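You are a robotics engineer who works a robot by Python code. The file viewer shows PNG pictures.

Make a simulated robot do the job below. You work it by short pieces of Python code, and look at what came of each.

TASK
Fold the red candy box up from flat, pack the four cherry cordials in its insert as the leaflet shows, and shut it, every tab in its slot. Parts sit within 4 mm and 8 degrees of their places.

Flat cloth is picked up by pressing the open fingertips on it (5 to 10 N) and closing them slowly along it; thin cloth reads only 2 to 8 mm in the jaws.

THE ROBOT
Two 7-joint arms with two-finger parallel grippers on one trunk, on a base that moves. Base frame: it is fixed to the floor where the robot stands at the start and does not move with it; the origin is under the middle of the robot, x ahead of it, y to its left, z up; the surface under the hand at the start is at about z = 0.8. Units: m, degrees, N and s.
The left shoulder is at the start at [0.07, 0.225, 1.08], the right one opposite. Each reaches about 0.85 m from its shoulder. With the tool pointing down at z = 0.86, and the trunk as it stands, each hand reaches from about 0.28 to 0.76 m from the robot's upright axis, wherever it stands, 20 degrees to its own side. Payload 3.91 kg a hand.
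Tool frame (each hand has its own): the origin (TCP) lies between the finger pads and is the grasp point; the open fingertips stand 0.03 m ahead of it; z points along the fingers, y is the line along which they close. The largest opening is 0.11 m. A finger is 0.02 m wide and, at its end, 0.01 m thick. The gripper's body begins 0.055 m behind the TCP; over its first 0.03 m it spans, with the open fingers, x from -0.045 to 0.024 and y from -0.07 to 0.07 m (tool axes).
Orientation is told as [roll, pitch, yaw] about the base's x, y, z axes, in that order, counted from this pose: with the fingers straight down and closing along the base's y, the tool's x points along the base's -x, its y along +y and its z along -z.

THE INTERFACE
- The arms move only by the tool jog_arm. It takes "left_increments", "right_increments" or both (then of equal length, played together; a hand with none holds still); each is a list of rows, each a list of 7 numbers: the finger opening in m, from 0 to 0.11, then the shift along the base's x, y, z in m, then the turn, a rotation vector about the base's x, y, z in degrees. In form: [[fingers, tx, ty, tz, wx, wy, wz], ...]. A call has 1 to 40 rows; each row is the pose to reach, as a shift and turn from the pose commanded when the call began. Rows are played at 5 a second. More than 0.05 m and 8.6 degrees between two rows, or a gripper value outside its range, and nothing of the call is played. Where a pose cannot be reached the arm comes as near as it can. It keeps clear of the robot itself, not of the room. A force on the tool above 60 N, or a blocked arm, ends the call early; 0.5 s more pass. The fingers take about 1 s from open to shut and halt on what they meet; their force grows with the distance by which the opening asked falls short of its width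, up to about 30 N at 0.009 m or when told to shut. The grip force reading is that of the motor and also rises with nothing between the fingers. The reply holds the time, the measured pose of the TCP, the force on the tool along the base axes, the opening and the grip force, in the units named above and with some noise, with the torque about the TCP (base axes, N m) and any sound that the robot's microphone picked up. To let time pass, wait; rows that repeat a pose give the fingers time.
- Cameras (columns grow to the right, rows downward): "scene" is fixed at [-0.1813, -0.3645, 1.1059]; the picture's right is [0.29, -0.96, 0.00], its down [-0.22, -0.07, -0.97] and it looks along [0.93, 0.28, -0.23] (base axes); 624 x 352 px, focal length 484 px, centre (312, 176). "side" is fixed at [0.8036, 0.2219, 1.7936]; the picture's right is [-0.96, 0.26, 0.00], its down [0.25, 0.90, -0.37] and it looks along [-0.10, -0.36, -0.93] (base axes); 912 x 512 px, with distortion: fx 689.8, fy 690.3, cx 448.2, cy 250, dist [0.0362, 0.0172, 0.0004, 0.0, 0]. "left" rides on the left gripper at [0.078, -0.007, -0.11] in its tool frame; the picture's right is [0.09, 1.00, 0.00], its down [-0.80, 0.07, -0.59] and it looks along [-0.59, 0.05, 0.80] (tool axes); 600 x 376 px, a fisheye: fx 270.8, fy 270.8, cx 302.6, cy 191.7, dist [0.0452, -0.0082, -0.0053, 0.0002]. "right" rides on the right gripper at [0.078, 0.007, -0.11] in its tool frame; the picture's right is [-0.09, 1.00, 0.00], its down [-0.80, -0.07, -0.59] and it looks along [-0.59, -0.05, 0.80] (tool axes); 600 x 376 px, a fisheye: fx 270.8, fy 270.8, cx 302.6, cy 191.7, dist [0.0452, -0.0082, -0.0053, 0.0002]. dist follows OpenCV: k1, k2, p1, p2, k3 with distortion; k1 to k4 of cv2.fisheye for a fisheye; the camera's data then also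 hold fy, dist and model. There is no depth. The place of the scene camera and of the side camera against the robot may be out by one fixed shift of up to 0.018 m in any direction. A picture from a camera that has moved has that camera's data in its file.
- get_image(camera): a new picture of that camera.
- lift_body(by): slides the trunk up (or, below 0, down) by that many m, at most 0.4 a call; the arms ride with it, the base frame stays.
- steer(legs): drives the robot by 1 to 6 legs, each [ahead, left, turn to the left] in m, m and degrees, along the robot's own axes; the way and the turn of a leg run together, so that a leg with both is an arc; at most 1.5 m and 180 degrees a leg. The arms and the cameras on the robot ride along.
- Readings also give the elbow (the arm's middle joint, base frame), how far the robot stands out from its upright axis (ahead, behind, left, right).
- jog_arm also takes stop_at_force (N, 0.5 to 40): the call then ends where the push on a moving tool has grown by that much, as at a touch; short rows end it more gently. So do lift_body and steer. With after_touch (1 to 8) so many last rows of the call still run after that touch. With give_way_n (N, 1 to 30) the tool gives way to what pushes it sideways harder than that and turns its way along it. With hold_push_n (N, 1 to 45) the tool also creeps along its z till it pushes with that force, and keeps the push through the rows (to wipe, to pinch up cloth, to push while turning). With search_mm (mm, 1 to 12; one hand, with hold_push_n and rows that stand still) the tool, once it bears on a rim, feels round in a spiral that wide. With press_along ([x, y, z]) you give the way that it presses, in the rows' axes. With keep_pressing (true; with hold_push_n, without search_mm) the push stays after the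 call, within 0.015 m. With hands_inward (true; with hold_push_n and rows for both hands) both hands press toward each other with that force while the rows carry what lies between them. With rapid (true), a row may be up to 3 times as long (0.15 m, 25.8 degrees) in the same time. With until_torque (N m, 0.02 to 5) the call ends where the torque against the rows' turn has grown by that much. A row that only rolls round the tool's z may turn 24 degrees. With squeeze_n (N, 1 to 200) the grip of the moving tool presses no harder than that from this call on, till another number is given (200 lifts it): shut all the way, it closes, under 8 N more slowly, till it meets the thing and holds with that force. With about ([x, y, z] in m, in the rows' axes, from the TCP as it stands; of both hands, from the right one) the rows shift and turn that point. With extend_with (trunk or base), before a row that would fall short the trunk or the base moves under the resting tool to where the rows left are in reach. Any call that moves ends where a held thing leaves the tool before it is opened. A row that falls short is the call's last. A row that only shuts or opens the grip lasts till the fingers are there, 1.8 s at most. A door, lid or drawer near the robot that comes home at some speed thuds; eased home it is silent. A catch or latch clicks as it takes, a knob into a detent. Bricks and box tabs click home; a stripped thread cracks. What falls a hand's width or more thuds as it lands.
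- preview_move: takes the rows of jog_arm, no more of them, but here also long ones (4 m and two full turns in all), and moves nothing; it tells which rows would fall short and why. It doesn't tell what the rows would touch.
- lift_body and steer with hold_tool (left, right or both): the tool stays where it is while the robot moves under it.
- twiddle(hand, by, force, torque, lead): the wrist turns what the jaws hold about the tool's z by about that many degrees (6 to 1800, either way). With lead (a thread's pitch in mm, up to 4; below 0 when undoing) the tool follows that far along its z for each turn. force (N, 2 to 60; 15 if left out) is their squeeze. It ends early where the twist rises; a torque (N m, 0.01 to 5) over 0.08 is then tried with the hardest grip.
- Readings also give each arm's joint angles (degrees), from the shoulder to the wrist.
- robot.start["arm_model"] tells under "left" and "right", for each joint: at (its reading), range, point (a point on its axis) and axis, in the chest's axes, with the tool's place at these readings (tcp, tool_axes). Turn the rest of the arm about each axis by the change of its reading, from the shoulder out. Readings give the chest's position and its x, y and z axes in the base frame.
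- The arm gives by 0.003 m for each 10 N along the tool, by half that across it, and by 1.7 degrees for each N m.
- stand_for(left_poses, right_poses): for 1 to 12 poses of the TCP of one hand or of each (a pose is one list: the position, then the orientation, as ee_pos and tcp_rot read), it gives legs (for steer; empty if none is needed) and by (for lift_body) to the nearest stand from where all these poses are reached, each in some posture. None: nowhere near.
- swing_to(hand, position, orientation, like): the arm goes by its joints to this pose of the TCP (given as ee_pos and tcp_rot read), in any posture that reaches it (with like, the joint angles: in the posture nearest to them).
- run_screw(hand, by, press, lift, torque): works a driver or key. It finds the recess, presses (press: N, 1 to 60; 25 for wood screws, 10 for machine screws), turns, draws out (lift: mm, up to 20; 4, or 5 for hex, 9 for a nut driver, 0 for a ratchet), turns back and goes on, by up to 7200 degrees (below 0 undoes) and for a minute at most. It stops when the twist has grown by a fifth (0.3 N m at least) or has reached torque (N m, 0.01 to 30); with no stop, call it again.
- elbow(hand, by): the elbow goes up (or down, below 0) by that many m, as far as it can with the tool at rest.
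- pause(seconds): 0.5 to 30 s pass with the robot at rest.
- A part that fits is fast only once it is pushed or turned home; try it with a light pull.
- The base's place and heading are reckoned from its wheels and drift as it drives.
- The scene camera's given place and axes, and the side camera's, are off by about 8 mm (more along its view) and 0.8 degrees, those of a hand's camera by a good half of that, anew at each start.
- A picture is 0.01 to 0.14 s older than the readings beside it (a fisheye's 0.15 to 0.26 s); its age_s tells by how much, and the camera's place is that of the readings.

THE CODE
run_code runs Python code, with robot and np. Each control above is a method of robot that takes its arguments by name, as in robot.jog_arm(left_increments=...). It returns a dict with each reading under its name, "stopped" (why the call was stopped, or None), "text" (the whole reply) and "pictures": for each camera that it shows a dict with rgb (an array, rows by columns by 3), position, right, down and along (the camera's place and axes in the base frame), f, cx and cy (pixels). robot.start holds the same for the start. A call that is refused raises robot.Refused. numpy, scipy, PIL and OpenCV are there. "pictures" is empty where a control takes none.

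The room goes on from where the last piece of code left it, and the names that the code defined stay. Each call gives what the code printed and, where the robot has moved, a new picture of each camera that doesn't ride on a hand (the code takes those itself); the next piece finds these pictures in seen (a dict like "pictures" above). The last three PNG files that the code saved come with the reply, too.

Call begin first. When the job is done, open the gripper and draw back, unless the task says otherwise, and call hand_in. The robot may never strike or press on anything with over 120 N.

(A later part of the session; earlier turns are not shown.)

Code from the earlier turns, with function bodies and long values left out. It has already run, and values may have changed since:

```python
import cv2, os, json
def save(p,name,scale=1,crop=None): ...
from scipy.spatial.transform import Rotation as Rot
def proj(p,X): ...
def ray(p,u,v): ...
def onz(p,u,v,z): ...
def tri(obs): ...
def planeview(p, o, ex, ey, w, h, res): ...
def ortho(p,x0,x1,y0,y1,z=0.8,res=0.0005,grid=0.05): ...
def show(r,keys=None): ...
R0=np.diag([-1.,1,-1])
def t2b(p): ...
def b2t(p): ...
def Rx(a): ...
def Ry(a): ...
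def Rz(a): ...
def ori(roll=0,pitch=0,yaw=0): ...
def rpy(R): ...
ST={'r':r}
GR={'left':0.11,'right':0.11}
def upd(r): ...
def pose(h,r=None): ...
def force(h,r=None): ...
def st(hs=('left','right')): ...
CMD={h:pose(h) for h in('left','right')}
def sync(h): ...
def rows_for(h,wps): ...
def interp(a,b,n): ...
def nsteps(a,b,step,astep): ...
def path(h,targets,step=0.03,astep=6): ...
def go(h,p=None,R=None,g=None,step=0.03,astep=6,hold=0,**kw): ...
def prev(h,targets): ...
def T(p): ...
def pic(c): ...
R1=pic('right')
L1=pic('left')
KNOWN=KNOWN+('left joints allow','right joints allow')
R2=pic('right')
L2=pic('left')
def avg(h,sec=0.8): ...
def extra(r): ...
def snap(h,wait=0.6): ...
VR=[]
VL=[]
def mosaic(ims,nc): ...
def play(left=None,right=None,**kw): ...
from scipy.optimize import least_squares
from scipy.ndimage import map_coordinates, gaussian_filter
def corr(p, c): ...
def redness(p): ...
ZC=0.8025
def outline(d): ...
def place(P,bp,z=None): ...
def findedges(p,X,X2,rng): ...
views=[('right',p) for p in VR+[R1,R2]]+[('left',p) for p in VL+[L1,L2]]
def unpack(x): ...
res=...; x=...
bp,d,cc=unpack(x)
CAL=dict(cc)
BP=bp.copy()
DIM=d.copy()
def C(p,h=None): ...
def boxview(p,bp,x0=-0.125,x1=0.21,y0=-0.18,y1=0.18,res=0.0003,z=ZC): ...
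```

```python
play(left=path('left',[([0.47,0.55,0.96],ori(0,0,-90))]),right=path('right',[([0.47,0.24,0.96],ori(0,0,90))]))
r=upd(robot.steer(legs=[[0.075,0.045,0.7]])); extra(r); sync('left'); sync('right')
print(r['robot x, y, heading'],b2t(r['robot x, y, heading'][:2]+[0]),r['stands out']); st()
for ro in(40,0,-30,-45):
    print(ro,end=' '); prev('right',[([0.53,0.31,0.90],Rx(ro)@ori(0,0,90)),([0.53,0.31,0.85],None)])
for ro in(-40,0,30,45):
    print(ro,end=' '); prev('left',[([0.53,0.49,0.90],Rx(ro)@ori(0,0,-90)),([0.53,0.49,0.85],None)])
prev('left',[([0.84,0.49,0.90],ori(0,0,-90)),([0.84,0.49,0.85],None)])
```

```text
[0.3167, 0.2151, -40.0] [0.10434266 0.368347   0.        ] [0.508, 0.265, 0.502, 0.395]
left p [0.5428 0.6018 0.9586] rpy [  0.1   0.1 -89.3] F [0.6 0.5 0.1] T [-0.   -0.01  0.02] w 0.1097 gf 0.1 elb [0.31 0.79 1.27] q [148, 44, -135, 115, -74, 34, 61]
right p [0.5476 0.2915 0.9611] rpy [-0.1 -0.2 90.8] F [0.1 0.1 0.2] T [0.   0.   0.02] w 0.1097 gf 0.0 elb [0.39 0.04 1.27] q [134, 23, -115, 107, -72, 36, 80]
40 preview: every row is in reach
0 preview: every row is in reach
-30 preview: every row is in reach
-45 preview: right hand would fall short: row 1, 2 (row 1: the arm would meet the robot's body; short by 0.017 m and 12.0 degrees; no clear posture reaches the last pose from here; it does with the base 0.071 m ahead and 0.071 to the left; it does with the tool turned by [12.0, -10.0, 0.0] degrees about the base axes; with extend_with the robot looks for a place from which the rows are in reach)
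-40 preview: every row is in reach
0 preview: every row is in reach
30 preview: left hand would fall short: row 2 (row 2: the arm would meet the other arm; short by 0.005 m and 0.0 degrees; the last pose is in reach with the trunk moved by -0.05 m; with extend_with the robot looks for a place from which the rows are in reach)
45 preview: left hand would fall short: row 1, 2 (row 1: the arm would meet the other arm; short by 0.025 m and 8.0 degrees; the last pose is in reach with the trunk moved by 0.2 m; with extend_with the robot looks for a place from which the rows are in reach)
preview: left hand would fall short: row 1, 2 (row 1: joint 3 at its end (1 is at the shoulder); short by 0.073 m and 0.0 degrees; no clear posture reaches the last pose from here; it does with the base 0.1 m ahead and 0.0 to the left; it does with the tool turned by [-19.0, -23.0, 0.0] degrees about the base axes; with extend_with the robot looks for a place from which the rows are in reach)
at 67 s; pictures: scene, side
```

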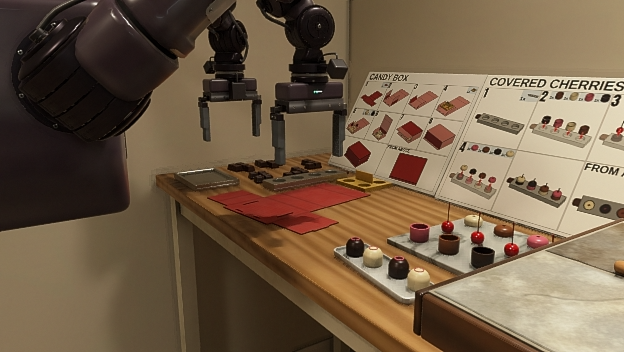

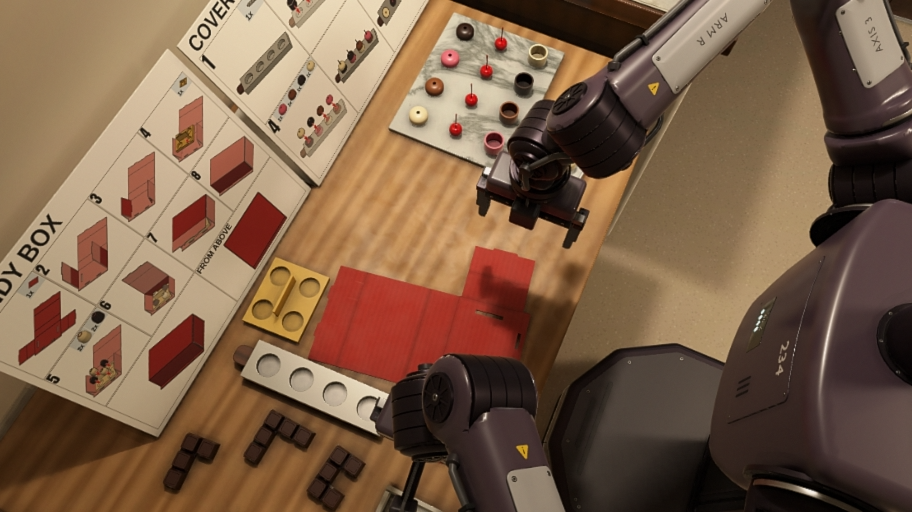

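```python
def fitbox(views,bp,mask=None,rngs=(14,8,5,4),verbose=True):
    bp=np.array(bp,float); P,N=outline(DIM)
    if mask is not None:
        k=mask(P); P=P[k]; N=N[k]
    for rng in rngs:
        obs=[]
        for p in views:
            redness(p); q=C(p); e=findedges(q,place(P,bp),place(P+N*0.001,bp),rng)
            if e: obs.append((q,np.array([a[0] for a in e]),np.array([a[1] for a in e]),np.array([a[2] for a in e])))
        b0=bp.copy()
        f=lambda b: np.concatenate([((proj(q,place(P,b)[i])-uv)*n).sum(1) for q,i,uv,n in obs]+[(b-b0)*[20,20,2]])
        s=least_squares(f,bp,loss='soft_l1',x_scale=0.001); bp=s.x
    if verbose: print('box',np.round(bp[:2],4),round(np.degrees(bp[2]),2),'n',len(s.fun)-3,'med',np.round(np.median(np.abs(s.fun)),2))
    return bp
def B(x,y,z,bp=None):
    bp=BP if bp is None else bp; c,s=np.cos(bp[2]),np.sin(bp[2])
    return np.array([bp[0]+c*x-s*y,bp[1]+s*x+c*y,ZT+z])
def toB(p,bp=None):
    bp=BP if bp is None else bp; c,s=np.cos(bp[2]),np.sin(bp[2]); d=np.asarray(p)-[bp[0],bp[1],ZT]
    return np.array([c*d[0]+s*d[1],-s*d[0]+c*d[1],d[2]])
ZT=0.8005
def RB(roll=0,pitch=0,yaw=0,bp=None):
    bp=BP if bp is None else bp
    return Rz(np.degrees(bp[2]))@Ry(pitch)@Rx(roll)@Rz(yaw)@R0
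def tcp_for(tip,R): return np.asarray(tip)-R[:,2]*0.03
def tipof(h):
    p,R=pose(h); return p+R[:,2]*0.03
def settle(h,p,R,n=2,tol=0.0005):
    for i in range(n):
        upd(robot.pause(seconds=0.5)); pm,Rm=pose(h)
        if np.linalg.norm(pm-p)<tol and np.degrees(Rot.from_matrix(R@Rm.T).magnitude())<0.35: break
        sync(h); go(h,p,R,hold=1)
    CMD[h]=(np.array(p,float),R)
play(left=path('left',[([0.53,0.56,0.95],ori(0,0,-90))]),right=path('right',[([0.54,0.35,0.90],ori(0,0,98))]))
a=snap('right'); b=snap('left',0)
fitbox([a],BP); fitbox([b],BP); BP=fitbox([a],BP)
print(ST['r']['stands out'])
R=RB(0,0,90); p=tcp_for(B(-0.0468,-0.097,0.012),R)
go('right',p,R); settle('right',p,R); st('right'); print(toB(tipof('right')))
a=snap('right'); fitbox([a],BP); save(a,'r.png',2)
```

```text
box [0.5912 0.4534] 8.66 n 43 med 0.1
box [0.5896 0.4532] 8.64 n 40 med 0.35
box [0.5912 0.4534] 8.66 n 43 med 0.1
[0.502, 0.265, 0.486, 0.343]
right p [0.5596 0.3502 0.8439] rpy [-0.2  0.3 98.9] F [0.4 0.3 0.4] T [-0.02 -0.03 -0.01] w 0.1097 gf 0.0 elb [0.45 0.1  1.21] q [119, 11, -119, 100, -62, 24, 79]
[-0.04672053 -0.09732801  0.01340059]
box [0.591  0.4542] 8.57 n 29 med 0.1
at 74 s; pictures: scene, side, r.png
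```

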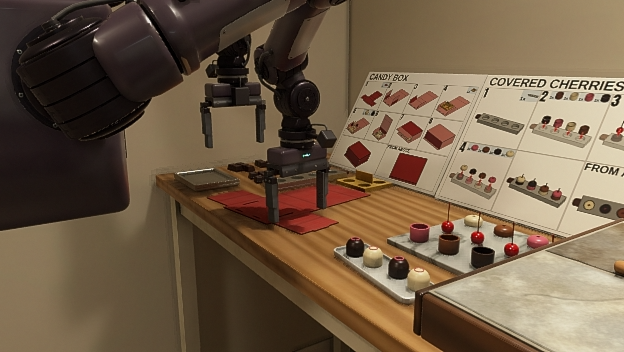

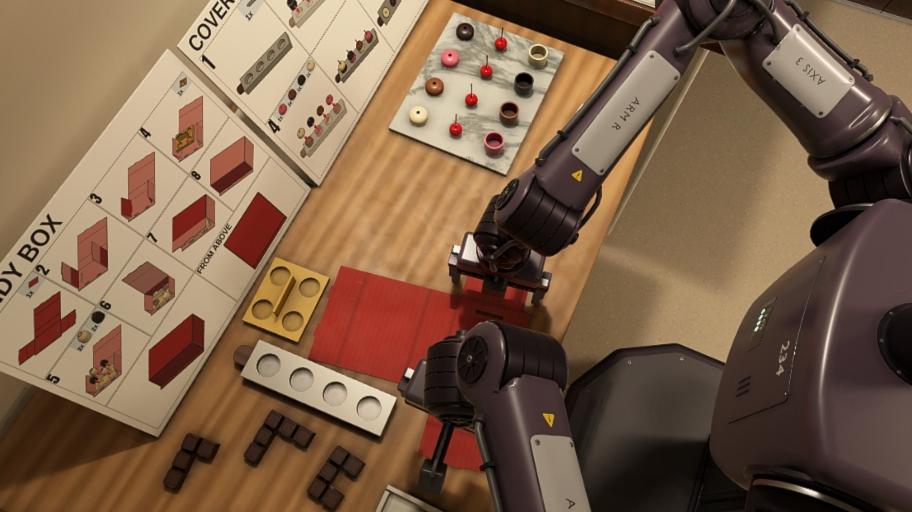

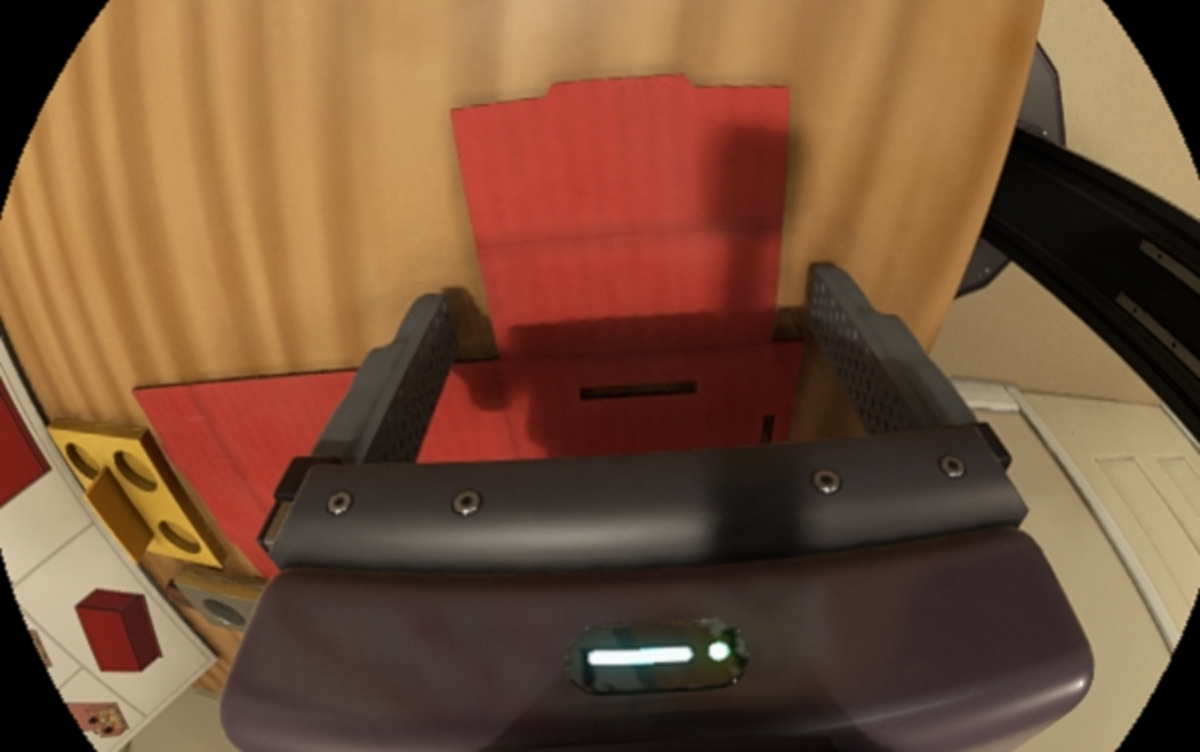

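```python
def tb(h):
    p,R=pose(h); Rb=Rz(-np.degrees(BP[2]))
    print(h,'tip(box mm)',np.round(toB(tipof(h))*1000,1),'rpy',np.round(rpy(Rb@R),1),'F',np.round(Rb@force(h),1),'T',np.round(Rb@b2t(ST['r'][h+'_torque']),2),'w',ST['r'][h+'_grip_width'],'gf',ST['r'][h+'_grasp_force'])
R=RB(0,0,90)
r=go('right',tcp_for(B(-0.0468,-0.097,-0.004),R),R,step=0.0015,stop_at_force=2.5); upd(robot.pause(seconds=0.5)); tb('right')
r=go('right',g=0.08,hold=6,squeeze_n=10); upd(robot.pause(seconds=0.8)); tb('right')
a=snap('right',0); save(a,'r.png',2)
```

```text
STOPPED: stopped in row 11 (right hand): the force on the tool changed by as much as was asked; the commanded pose now 
right tip(box mm) [-47.  -98.1  -0.3] rpy [-0.2  0.3 90.2] F [-0.5 -0.4  0.3] T [ 0.02 -0.03  0.  ] w 0.1097 gf 0.0
right tip(box mm) [-47.  -97.7  -0.5] rpy [-0.1  0.2 90.2] F [0.6 1.4 1.5] T [ 0.02 -0.05  0.01] w 0.0932 gf 8.1
at 80 s; pictures: scene, side, r.png
```

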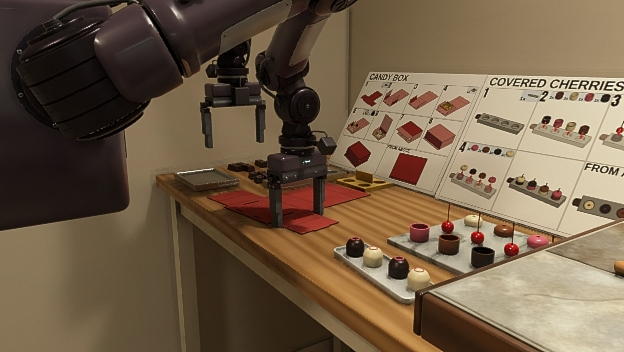

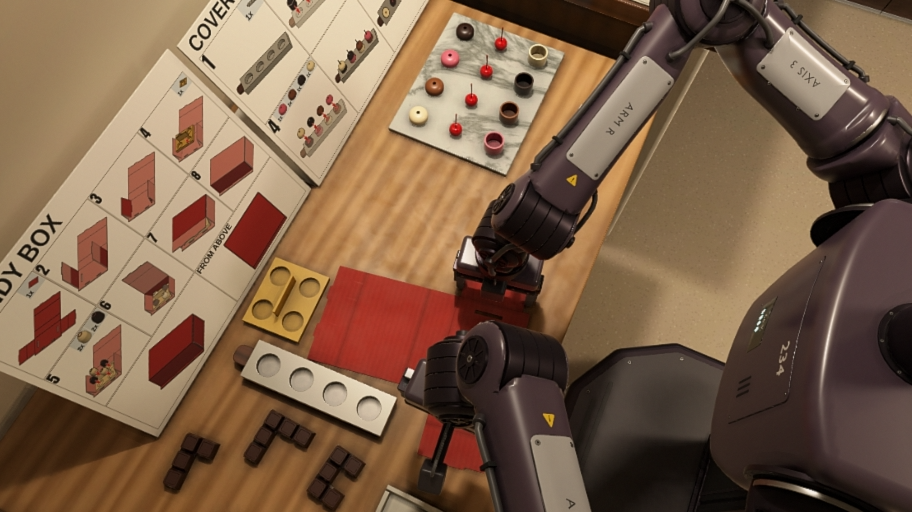

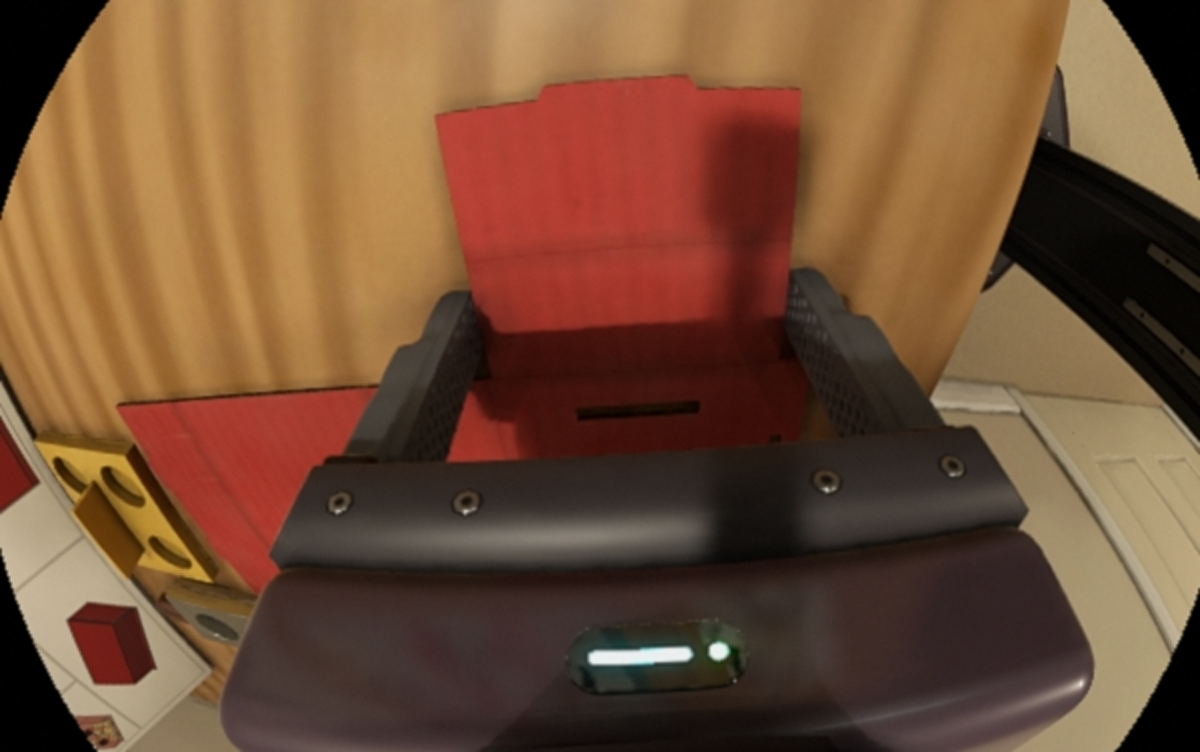

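```python
sync('right')
tipB=toB(tipof('right')); 
BPn=np.array([0.580,0.412,0.0])
mid=np.array([0.583,0.432,np.radians(6)])
w=path('right',[(CMD['right'][0]+[0,0,0.002],None),(tcp_for(B(tipB[0],tipB[1],0.0015,mid),RB(0,0,90,mid)),RB(0,0,90,mid)),(tcp_for(B(tipB[0],tipB[1],0.0015,BPn),RB(0,0,90,BPn)),RB(0,0,90,BPn))],step=0.004,astep=1.0)
play(right=w); BP=BPn.copy()
a=snap('right'); b=snap('left',0); fitbox([a],BP); fitbox([b],BP); tb('right'); save(a,'r.png',2)
```

```text
box [0.5814 0.4123] 0.16 n 27 med 0.22
box [0.579  0.4117] -0.01 n 43 med 0.25
right tip(box mm) [-46.1 -97.    1.1] rpy [ 0.   0.  90.1] F [-0.3  0.5  0.6] T [-0.   -0.01 -0.01] w 0.0932 gf 8.2
at 84 s; pictures: scene, side, r.png
```

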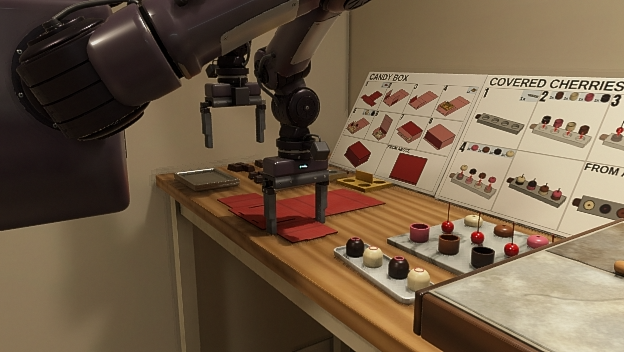

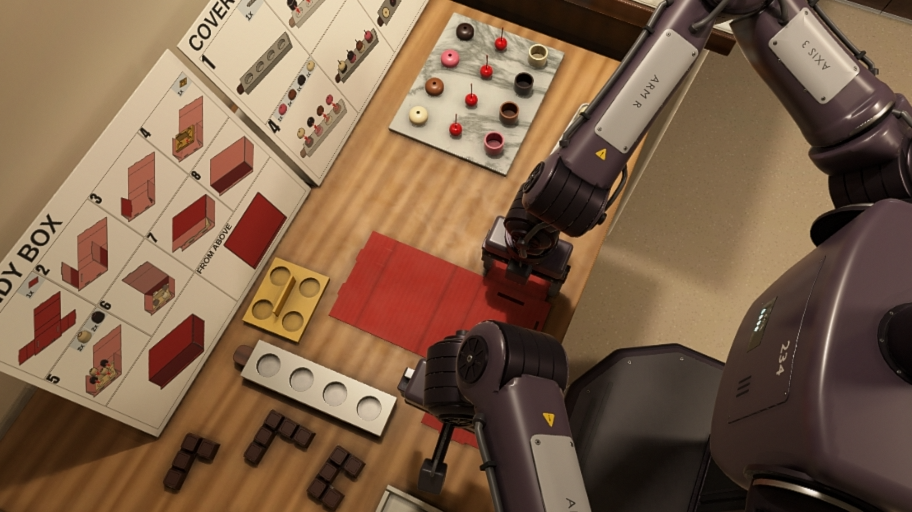

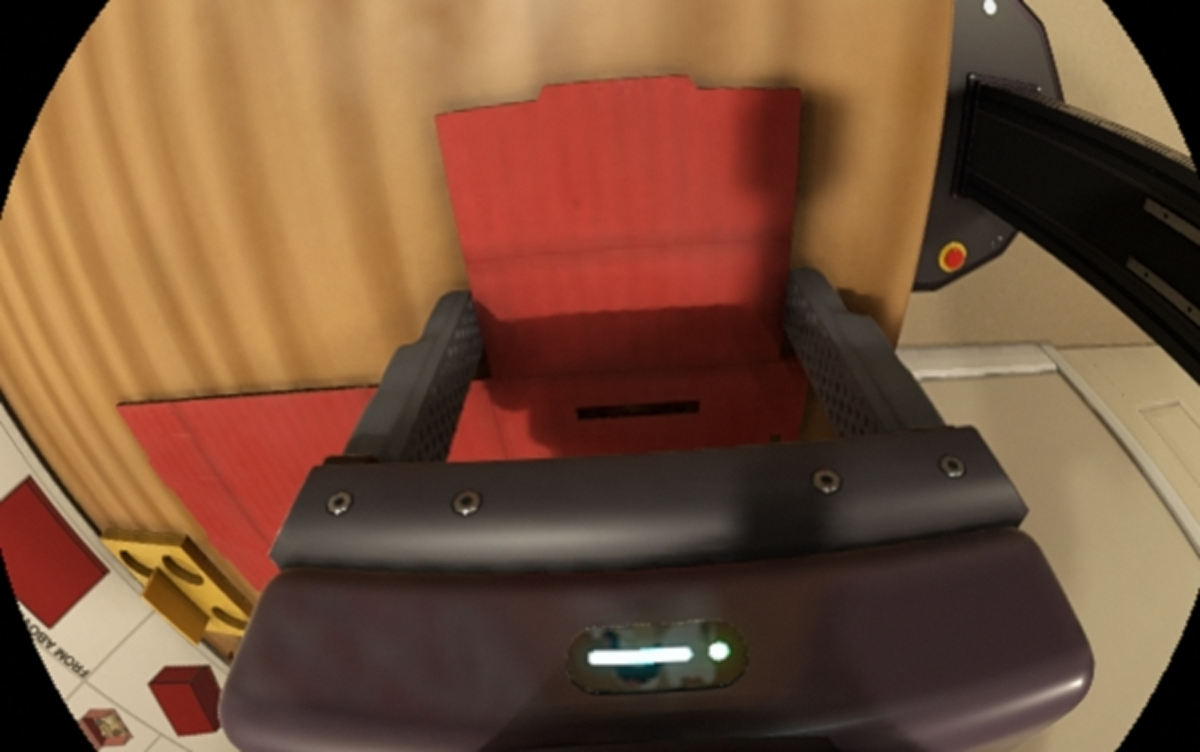

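```python
def arc(h,center,axis,ang,rot=None,astep=3,g=None,start=None):
    p0,Ra=start or CMD[h]; n=max(1,int(np.ceil(abs(ang)/astep))); rot=ang if rot is None else rot
    axis=np.asarray(axis,float); out=[]; tip0=p0+Ra[:,2]*0.03
    for k in range(1,n+1):
        Q=Rot.from_rotvec(axis*np.radians(ang*k/n)).as_matrix(); Q2=Rot.from_rotvec(axis*np.radians(rot*k/n)).as_matrix()
        tip=center+Q@(tip0-center); Rn=Q2@Ra
        out.append((tcp_for(tip,Rn),Rn,GR[h] if g is None else g))
    return out
def AX(): return np.array([np.cos(BP[2]),np.sin(BP[2]),0])
def AY(): return np.array([-np.sin(BP[2]),np.cos(BP[2]),0])
ims=[];ims2=[]
for k in range(3):
    play(right=arc('right',B(0,-0.0745,0.003),AX(),-10,astep=2))
    a=snap('right'); tb('right'); ims.append(a); ims2.append(pic('left'))
save(mosaic([ims[0],ims2[0],ims[1],ims2[1],ims[2],ims2[2]],2),'r.png')
c=pic('scene'); save(c,'c.png',5,(190,130,420,260))
```

```text
right tip(box mm) [-47.4 -97.4   5.1] rpy [-0.2 10.  89.6] F [ 0.7 -0.1  0.4] T [0.07 0.03 0.01] w 0.0932 gf 8.4
right tip(box mm) [-46.8 -95.6   8.9] rpy [-0.1 19.8 89.7] F [ 0.6 -0.2  0.6] T [ 0.11 -0.   -0.04] w 0.0932 gf 8.8
right tip(box mm) [-47.6 -94.6  14.1] rpy [-0.2 29.9 89.7] F [0.4 0.3 0.4] T [ 0.05 -0.05 -0.02] w 0.0932 gf 8.6
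at 90 s; pictures: scene, side, r.png, c.png
```

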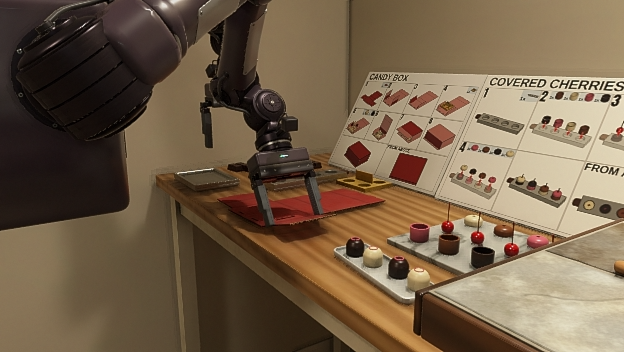

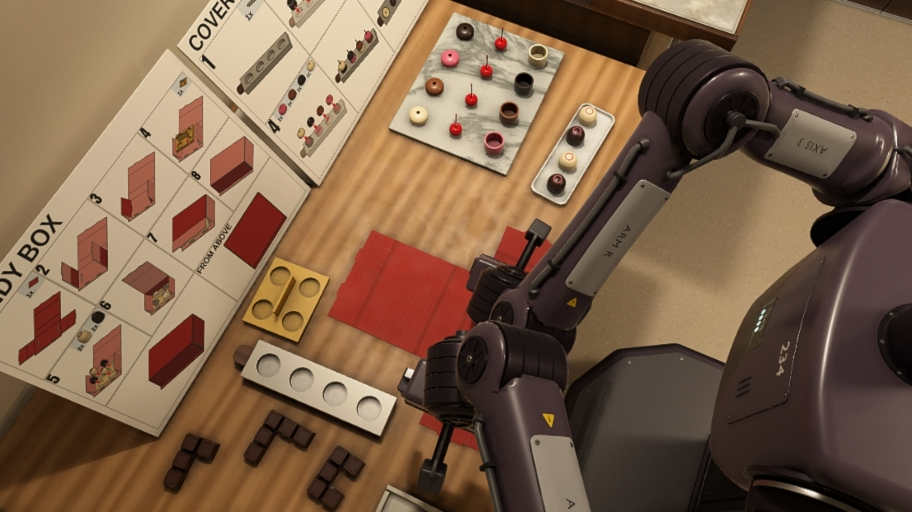

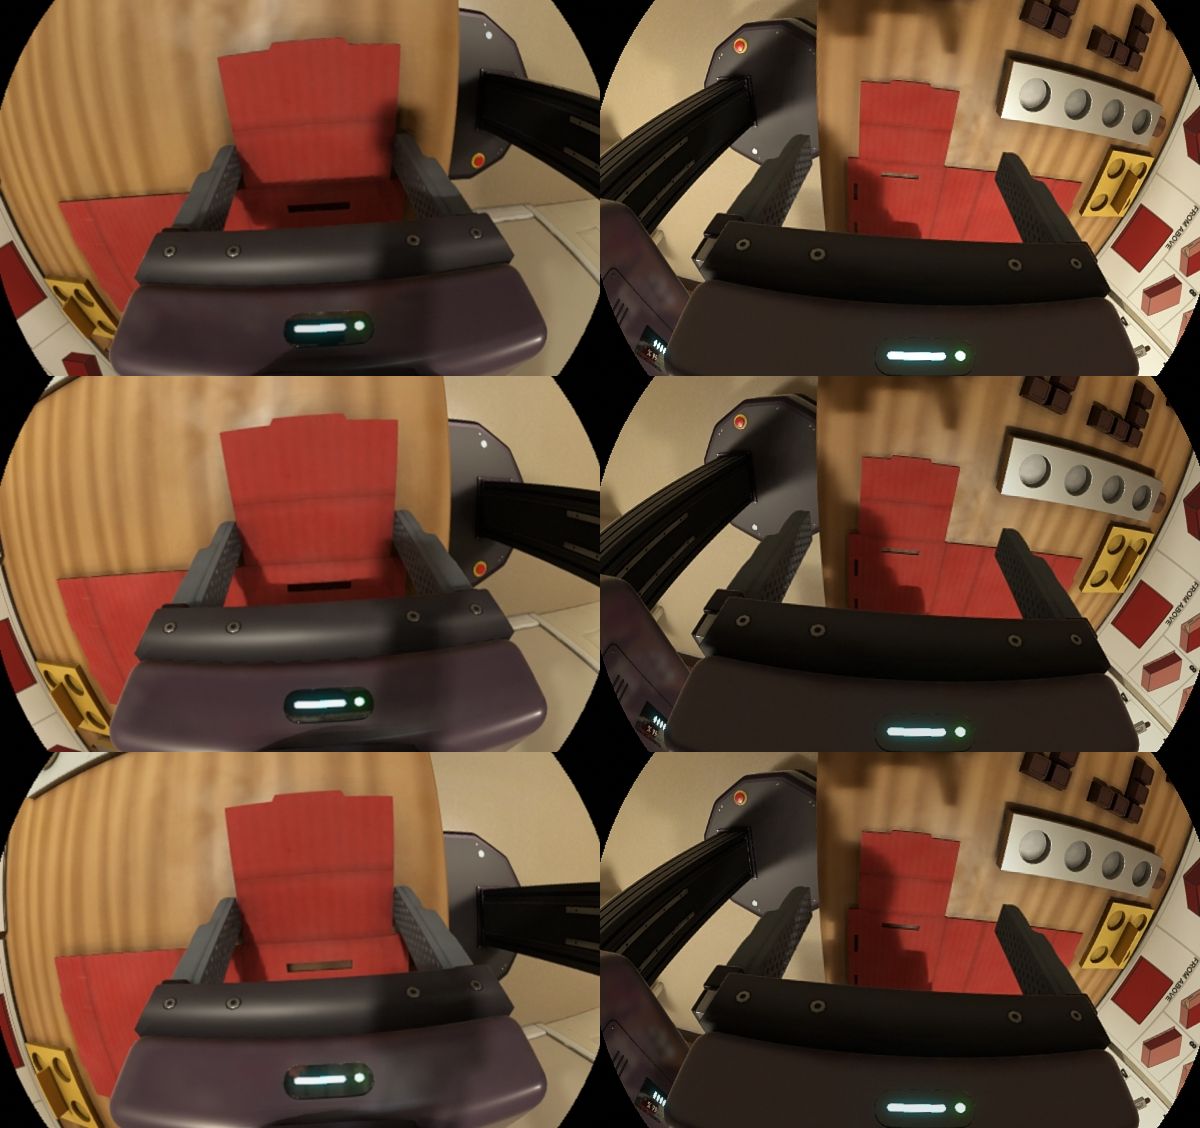

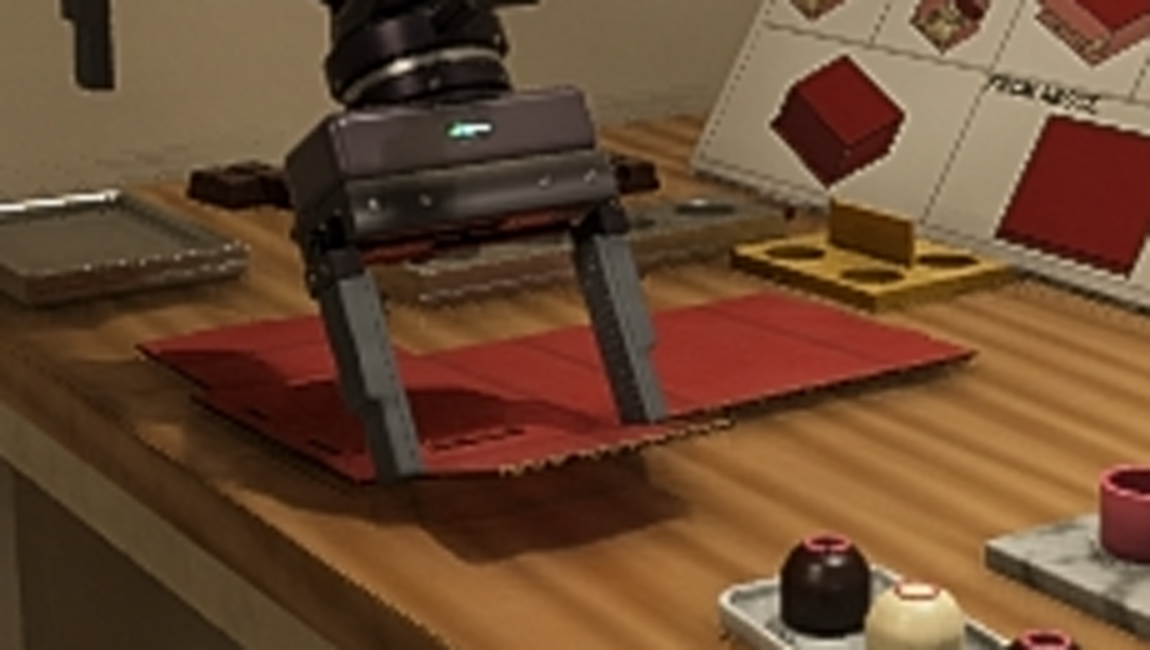

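```python
TK=0.002
def panels(A):
    # A: dict of angles r1,r2,l1,l2,b,t,f ; returns polylines in box frame
    out={}
    out['base']=np.array([[-.1055,-.0745,TK],[.002,-.0745,TK],[.002,.0745,TK],[-.1055,.0745,TK],[-.1055,-.0745,TK]])
    for s,n in((-1,'r'),(1,'l')):
        a1=np.radians(A.get(n+'1',0)); a2=a1+np.radians(A.get(n+'2',0))
        h0=np.array([0,s*.0745,TK]); d1=np.array([0,s*np.cos(a1),np.sin(a1)]); h1=h0+.042*d1; d2=np.array([0,s*np.cos(a2),np.sin(a2)])
        X=lambda x:np.array([x,0,0])
        out[n+'1']=np.array([h0+X(0),h1+X(0),h1+X(-.0936),h0+X(-.0936)])
        out[n+'2']=np.array([h1+X(x)+d2*l for x,l in((0,0),(0,.0425),(-.027,.0425),(-.029,.046),(-.065,.046),(-.067,.0425),(-.0936,.0425),(-.0936,0))])
        out[n+'slot']=np.array([[x,s*y,TK] for x,y in((-.026,.0545),(-.026,.060),(-.068,.060),(-.068,.0545),(-.026,.0545))])
        out[n+'fslot']=np.array([[x,s*y,TK] for x,y in((-.094,.018),(-.094,.042),(-.0985,.042),(-.0985,.018),(-.094,.018))])
    h=np.array([.002,0,TK]); a=0; Y=lambda y:np.array([0,y,0])
    for n,l in(('b',.045),('t',.099),('f',.0425)):
        a+=np.radians(A.get(n,0)); d=np.array([np.cos(a),0,np.sin(a)])
        if n!='f': out[n]=np.array([h+Y(.074),h+d*l+Y(.074),h+d*l+Y(-.074),h+Y(-.074)])
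        else: out[n]=np.array([h+Y(y)+d*k for y,k in((.074,0),(.074,l),(.041,l),(.039,l+.0035),(.021,l+.0035),(.019,l),(-.019,l),(-.021,l+.0035),(-.039,l+.0035),(-.041,l),(-.074,l),(-.074,0))])
        h=h+d*l
    return out
def Bv(P,bp=None):
    bp=BP if bp is None else bp
    return np.asarray(P)@Rz(np.degrees(bp[2])).T+[bp[0],bp[1],ZT]
def overlay(p,A,scale=2,crop=None,bp=None,only=None,col=(0,255,255)):
    q=C(p) if 'hand' in p else p
    im=cv2.resize(np.ascontiguousarray(p['rgb']),None,fx=scale,fy=scale,interpolation=cv2.INTER_CUBIC)
    for n,P in panels(A).items():
        if only and n not in only: continue
        pts=np.concatenate([np.linspace(P[i],P[i+1],max(2,int(np.linalg.norm(P[i+1]-P[i])/0.003))) for i in range(len(P)-1)])
        uv=(proj(q,Bv(pts,bp))+0.5)*scale-0.5
        for u,v in uv:
            if abs(u)<1e4 and abs(v)<1e4: cv2.circle(im,(int(round(u)),int(round(v))),1,col,-1)
    if crop: im=im[crop[1]*scale:crop[3]*scale,crop[0]*scale:crop[2]*scale]
    return im
def onplane(p,u,v,axis,val):
    # back-project on the box-frame plane axis=val, result in box mm
    q=C(p) if 'hand' in p else p
    o=toB(q['position']); d=Rz(-np.degrees(BP[2]))@ray(q,u,v)
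    return (o+d*(val-o[axis])/d[axis])*1000
go('right',g=0.08,hold=3,squeeze_n=18); upd(robot.pause(seconds=0.5)); tb('right')
w=arc('right',B(0,-0.0745,0.003),AX(),-9,astep=1.5); w=[(p+np.array([0,0,-0.0025])*(i+1)/len(w),R,g) for i,(p,R,g) in enumerate(w)]
play(right=w); a=snap('right'); tb('right')
go('right',g=0.11,hold=4); b=snap('right'); upd(robot.pause(seconds=2)); c=snap('right',0)
save(np.vstack([overlay(a,{'r1':32},2,(0,0,600,240)),overlay(c,{'r1':20},2,(0,0,600,240))]),'r.png')
c2=pic('scene'); save(c2,'c.png',5,(190,130,420,260))
```

```text
right tip(box mm) [-48.1 -94.5  13.9] rpy [-0.1 29.9 89.8] F [-0.7 -0.1  0.3] T [ 0.06 -0.03  0.02] w 0.0928 gf 16.6
  >> right hand out of reach, approached as far as the arm can: row 3 (row 3: the arm would meet the robot's body; short by 0.003 m and 4.0 degrees)
right tip(box mm) [-46.3 -94.2  12.8] rpy [-0.1 30.5 89.8] F [-0.6  0.1 -0.3] T [ 0.13 -0.03 -0.02] w 0.0928 gf 16.8
at 97 s; pictures: scene, side, r.png, c.png
```

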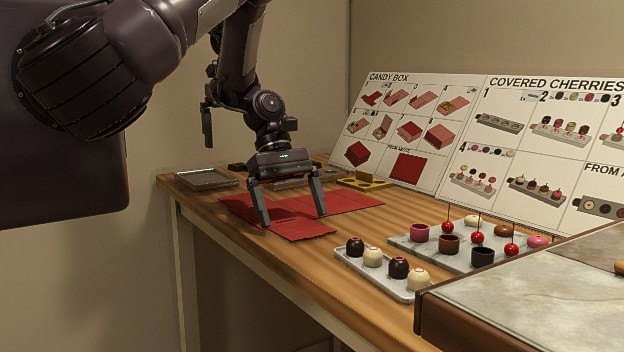

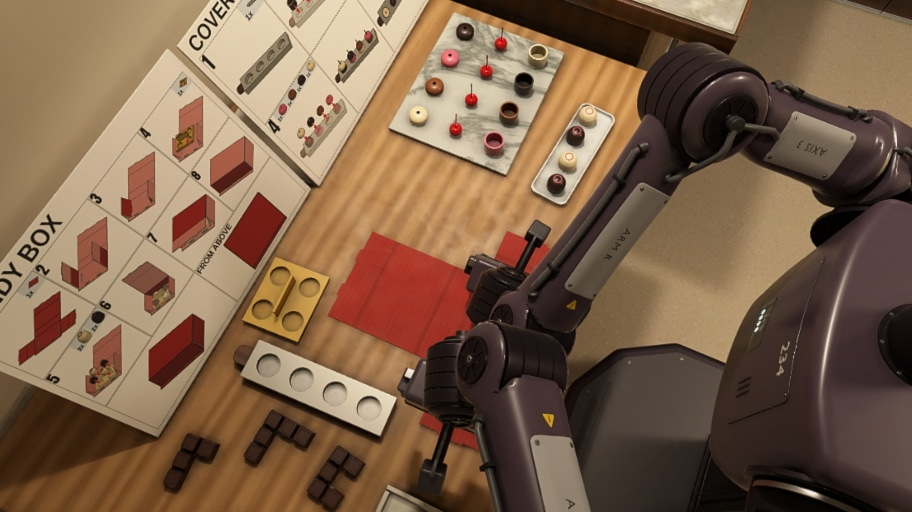

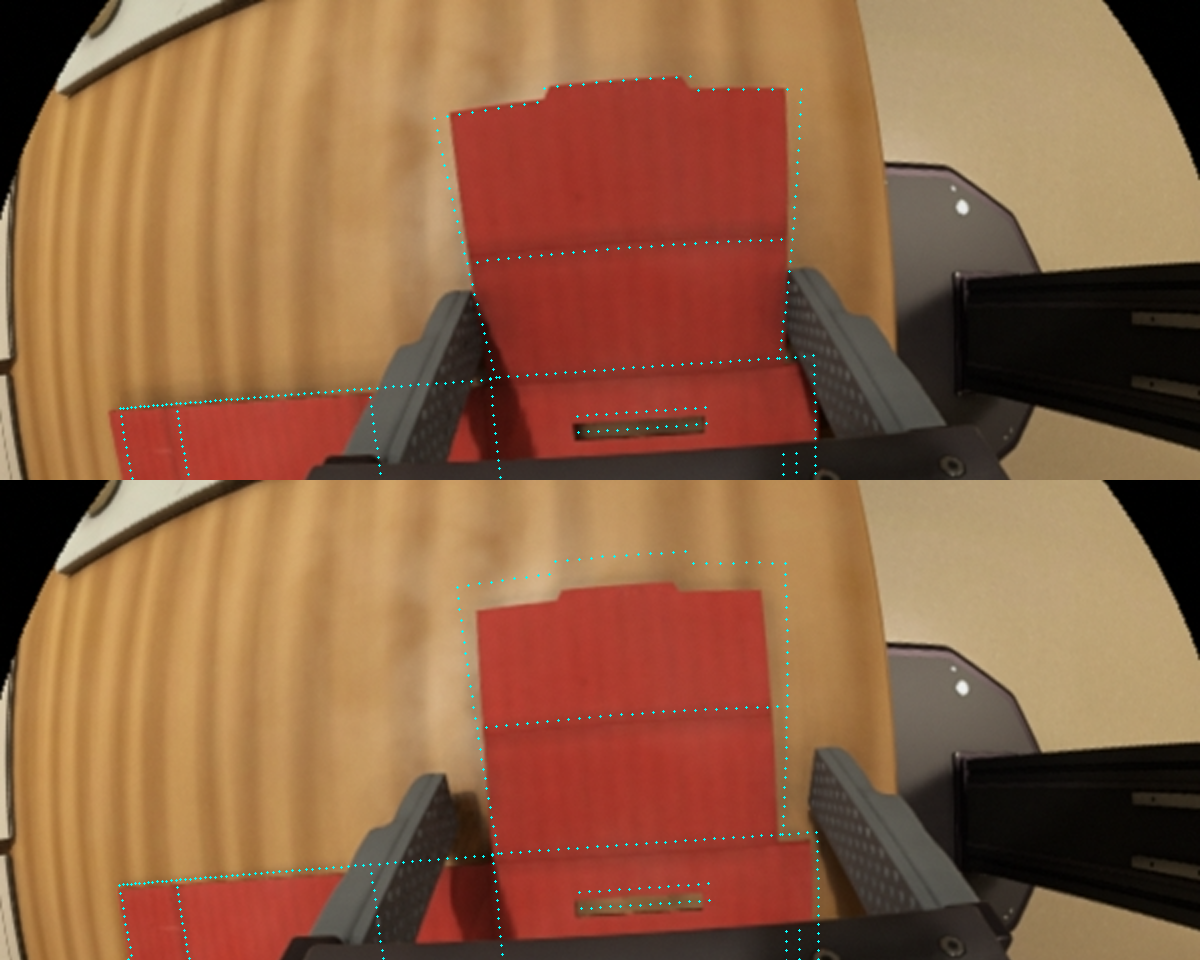

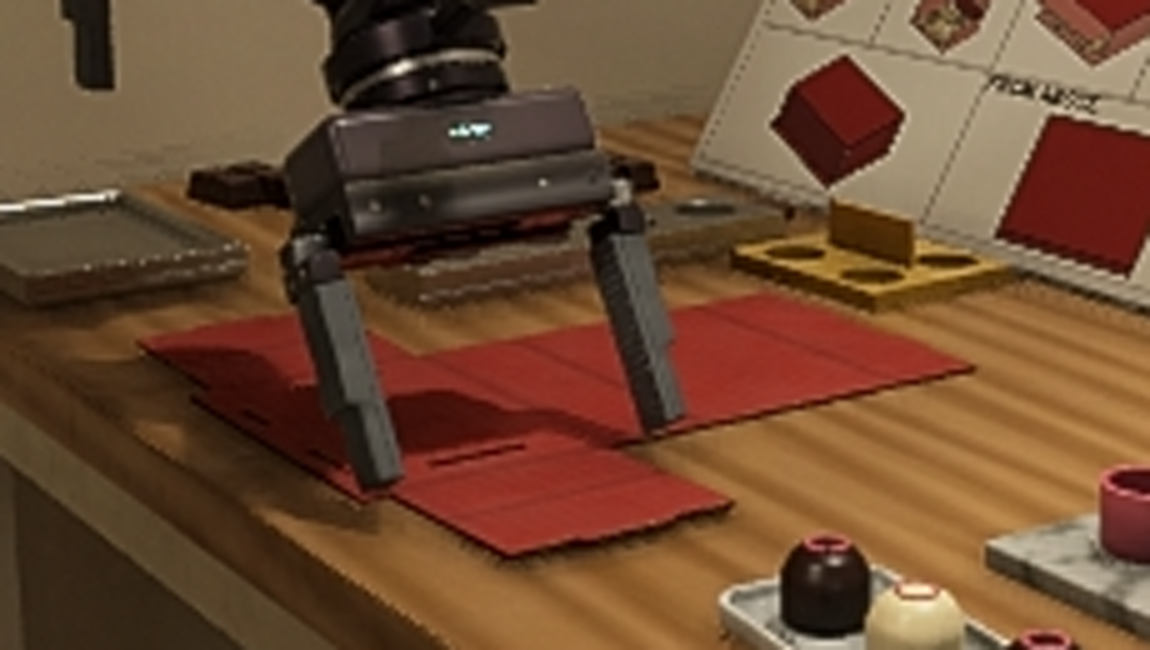

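```python
sync('right'); sync('left')
Rr=RB(25,0,90)
play(right=path('right',[(tcp_for(B(-0.0468,-0.10,0.04),RB(0,0,90)),RB(0,0,90)),(tcp_for(B(-0.0468,-0.102,0.03),Rr),Rr)]))
Rl=RB(-30,0,-90)
play(left=path('left',[(tcp_for(B(-0.047,0.02,0.05),Rl),Rl,0.05)]))
a=snap('right'); b=snap('left',0)
nr=lambda P:P[:,1]>-0.078
fitbox([a],BP,nr); fitbox([b],BP,nr); BP=fitbox([a,b],BP,nr); st(); print(ST['r']['stands out'])
save(np.vstack([overlay(a,{'r1':3},2,(0,0,600,240)),overlay(b,{'r1':3},2,(0,0,600,240))]),'r.png')
```

```text
box [0.581  0.4139] -0.29 n 26 med 0.07
box [0.581  0.4124] -0.31 n 39 med 0.26
box [0.5807 0.4128] -0.38 n 68 med 0.42
left p [0.532  0.4458 0.8762] rpy [  0.1 -30.  -89.7] F [-0.5 -0.6 -0.7] T [-0.02  0.04  0.03] w 0.0507 gf 0.2 elb [0.36 0.81 1.18] q [122, 50, -123, 121, -43, 22, 78]
right p [0.5337 0.2965 0.8555] rpy [ -0.2 -25.3  89.9] F [-0.1  0.2  1.1] T [ 0.01 -0.02  0.01] w 0.1099 gf 0.1 elb [ 0.38 -0.05  1.19] q [122, 42, -125, 120, -43, 20, 80]
[0.495, 0.265, 0.518, 0.492]
at 102 s; pictures: scene, side, r.png
```

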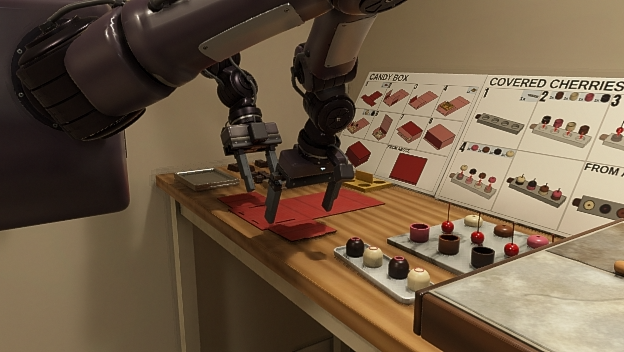

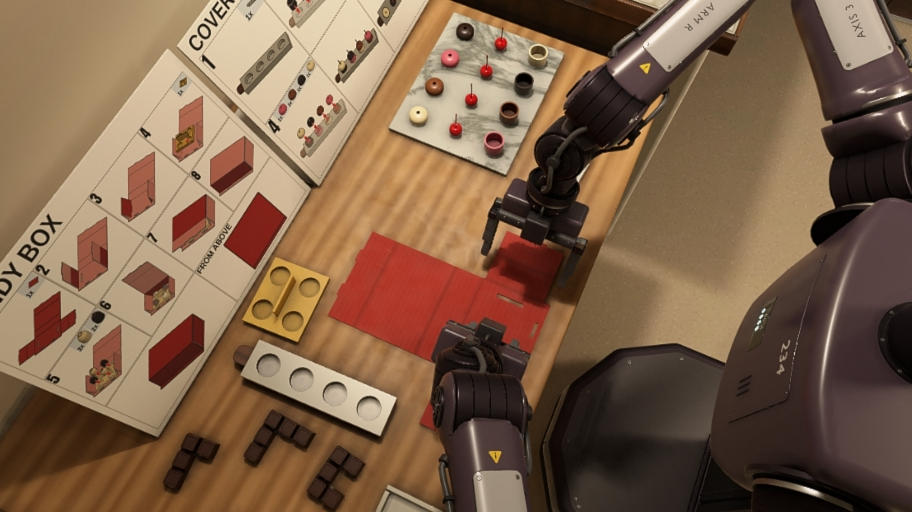

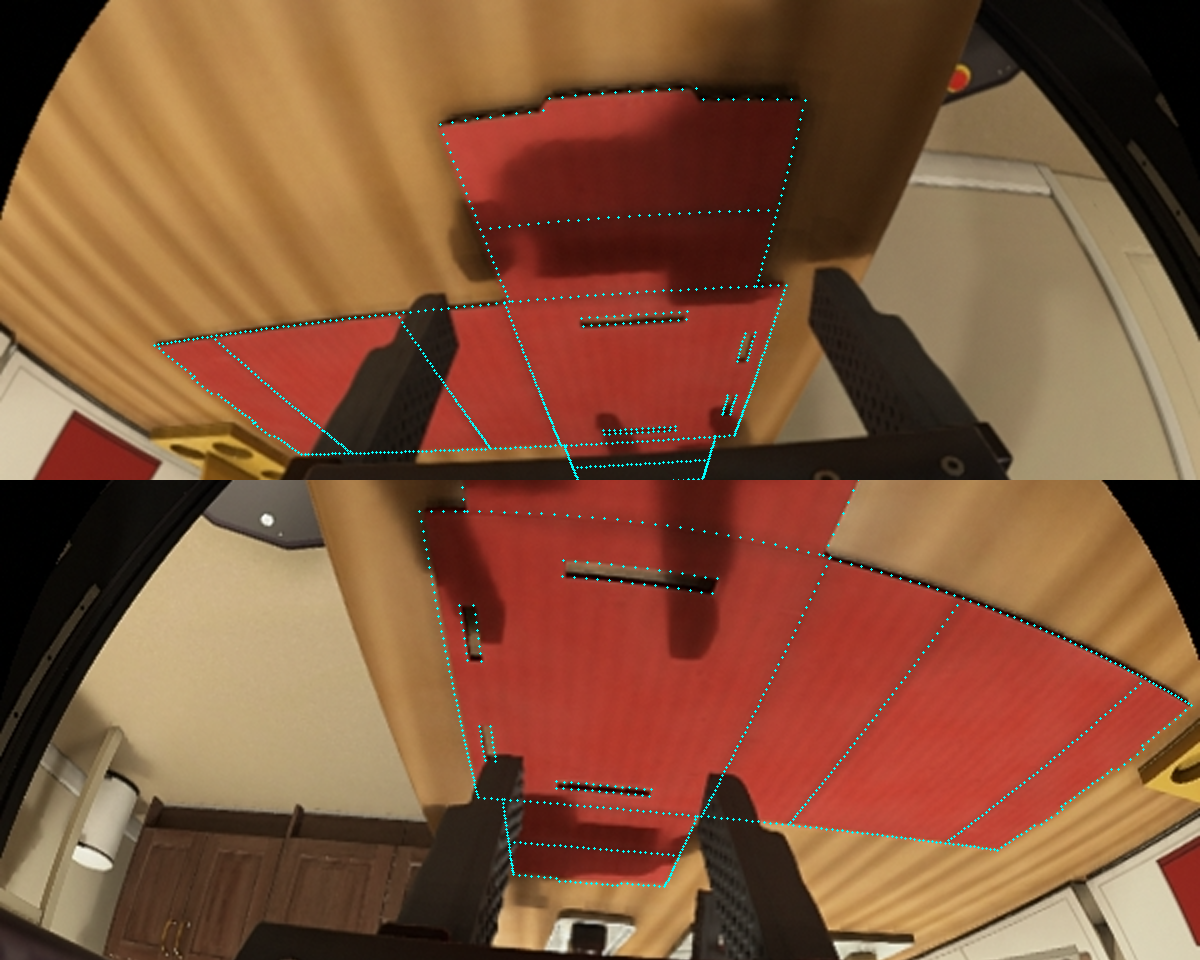

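```python
r=upd(robot.elbow(hand='left',by=0.07)); extra(r); st('left'); print(r['stands out'])
q=C(L1,'left')
print([np.round(onz(q,u/2,v/2,0.0),3) for u,v in[(795,2),(783,90)]], np.round(onz(q,1100/2,232/2,0.8),3))
q=C(R2,'right'); print([np.round(onz(q,u/2,v/2,0.0),3) for u,v in[(800,352),(1020,345)]])
for z in(0.06,0.08,0.1): print(z,[np.round(onz(q,u/2,v/2,z),3) for u,v in[(800,384),(1022,368)]], [np.round(onz(C(L1,'left'),u/2,v/2,z),3) for u,v in[(826,2),(806,100)]])
```

```text
left p [0.5321 0.4462 0.8761] rpy [ -0.  -30.1 -90.2] F [-0.4 -0.1  0.1] T [-0.02  0.04  0.04] w 0.0507 gf 0.1 elb [0.35 0.77 1.25] q [139, 38, -146, 122, -22, 26, 85]
[0.495, 0.265, 0.48, 0.492]
[array([0.289, 0.888, 0.   ]), array([0.464, 0.897, 0.   ])] [0.447 0.894 0.8  ]
[array([0.12 , 0.896, 0.   ]), array([-0.554,  0.913,  0.   ])]
0.06 [array([0.131, 0.945, 0.06 ]), array([-0.532,  0.946,  0.06 ])] [array([0.281, 0.927, 0.06 ]), array([0.471, 0.925, 0.06 ])]
0.08 [array([0.14 , 0.929, 0.08 ]), array([-0.51,  0.93,  0.08])] [array([0.284, 0.919, 0.08 ]), array([0.469, 0.918, 0.08 ])]
0.1 [array([0.148, 0.913, 0.1  ]), array([-0.488,  0.914,  0.1  ])] [array([0.286, 0.912, 0.1  ]), array([0.468, 0.91 , 0.1  ])]
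at 103 s; pictures: scene, side
```

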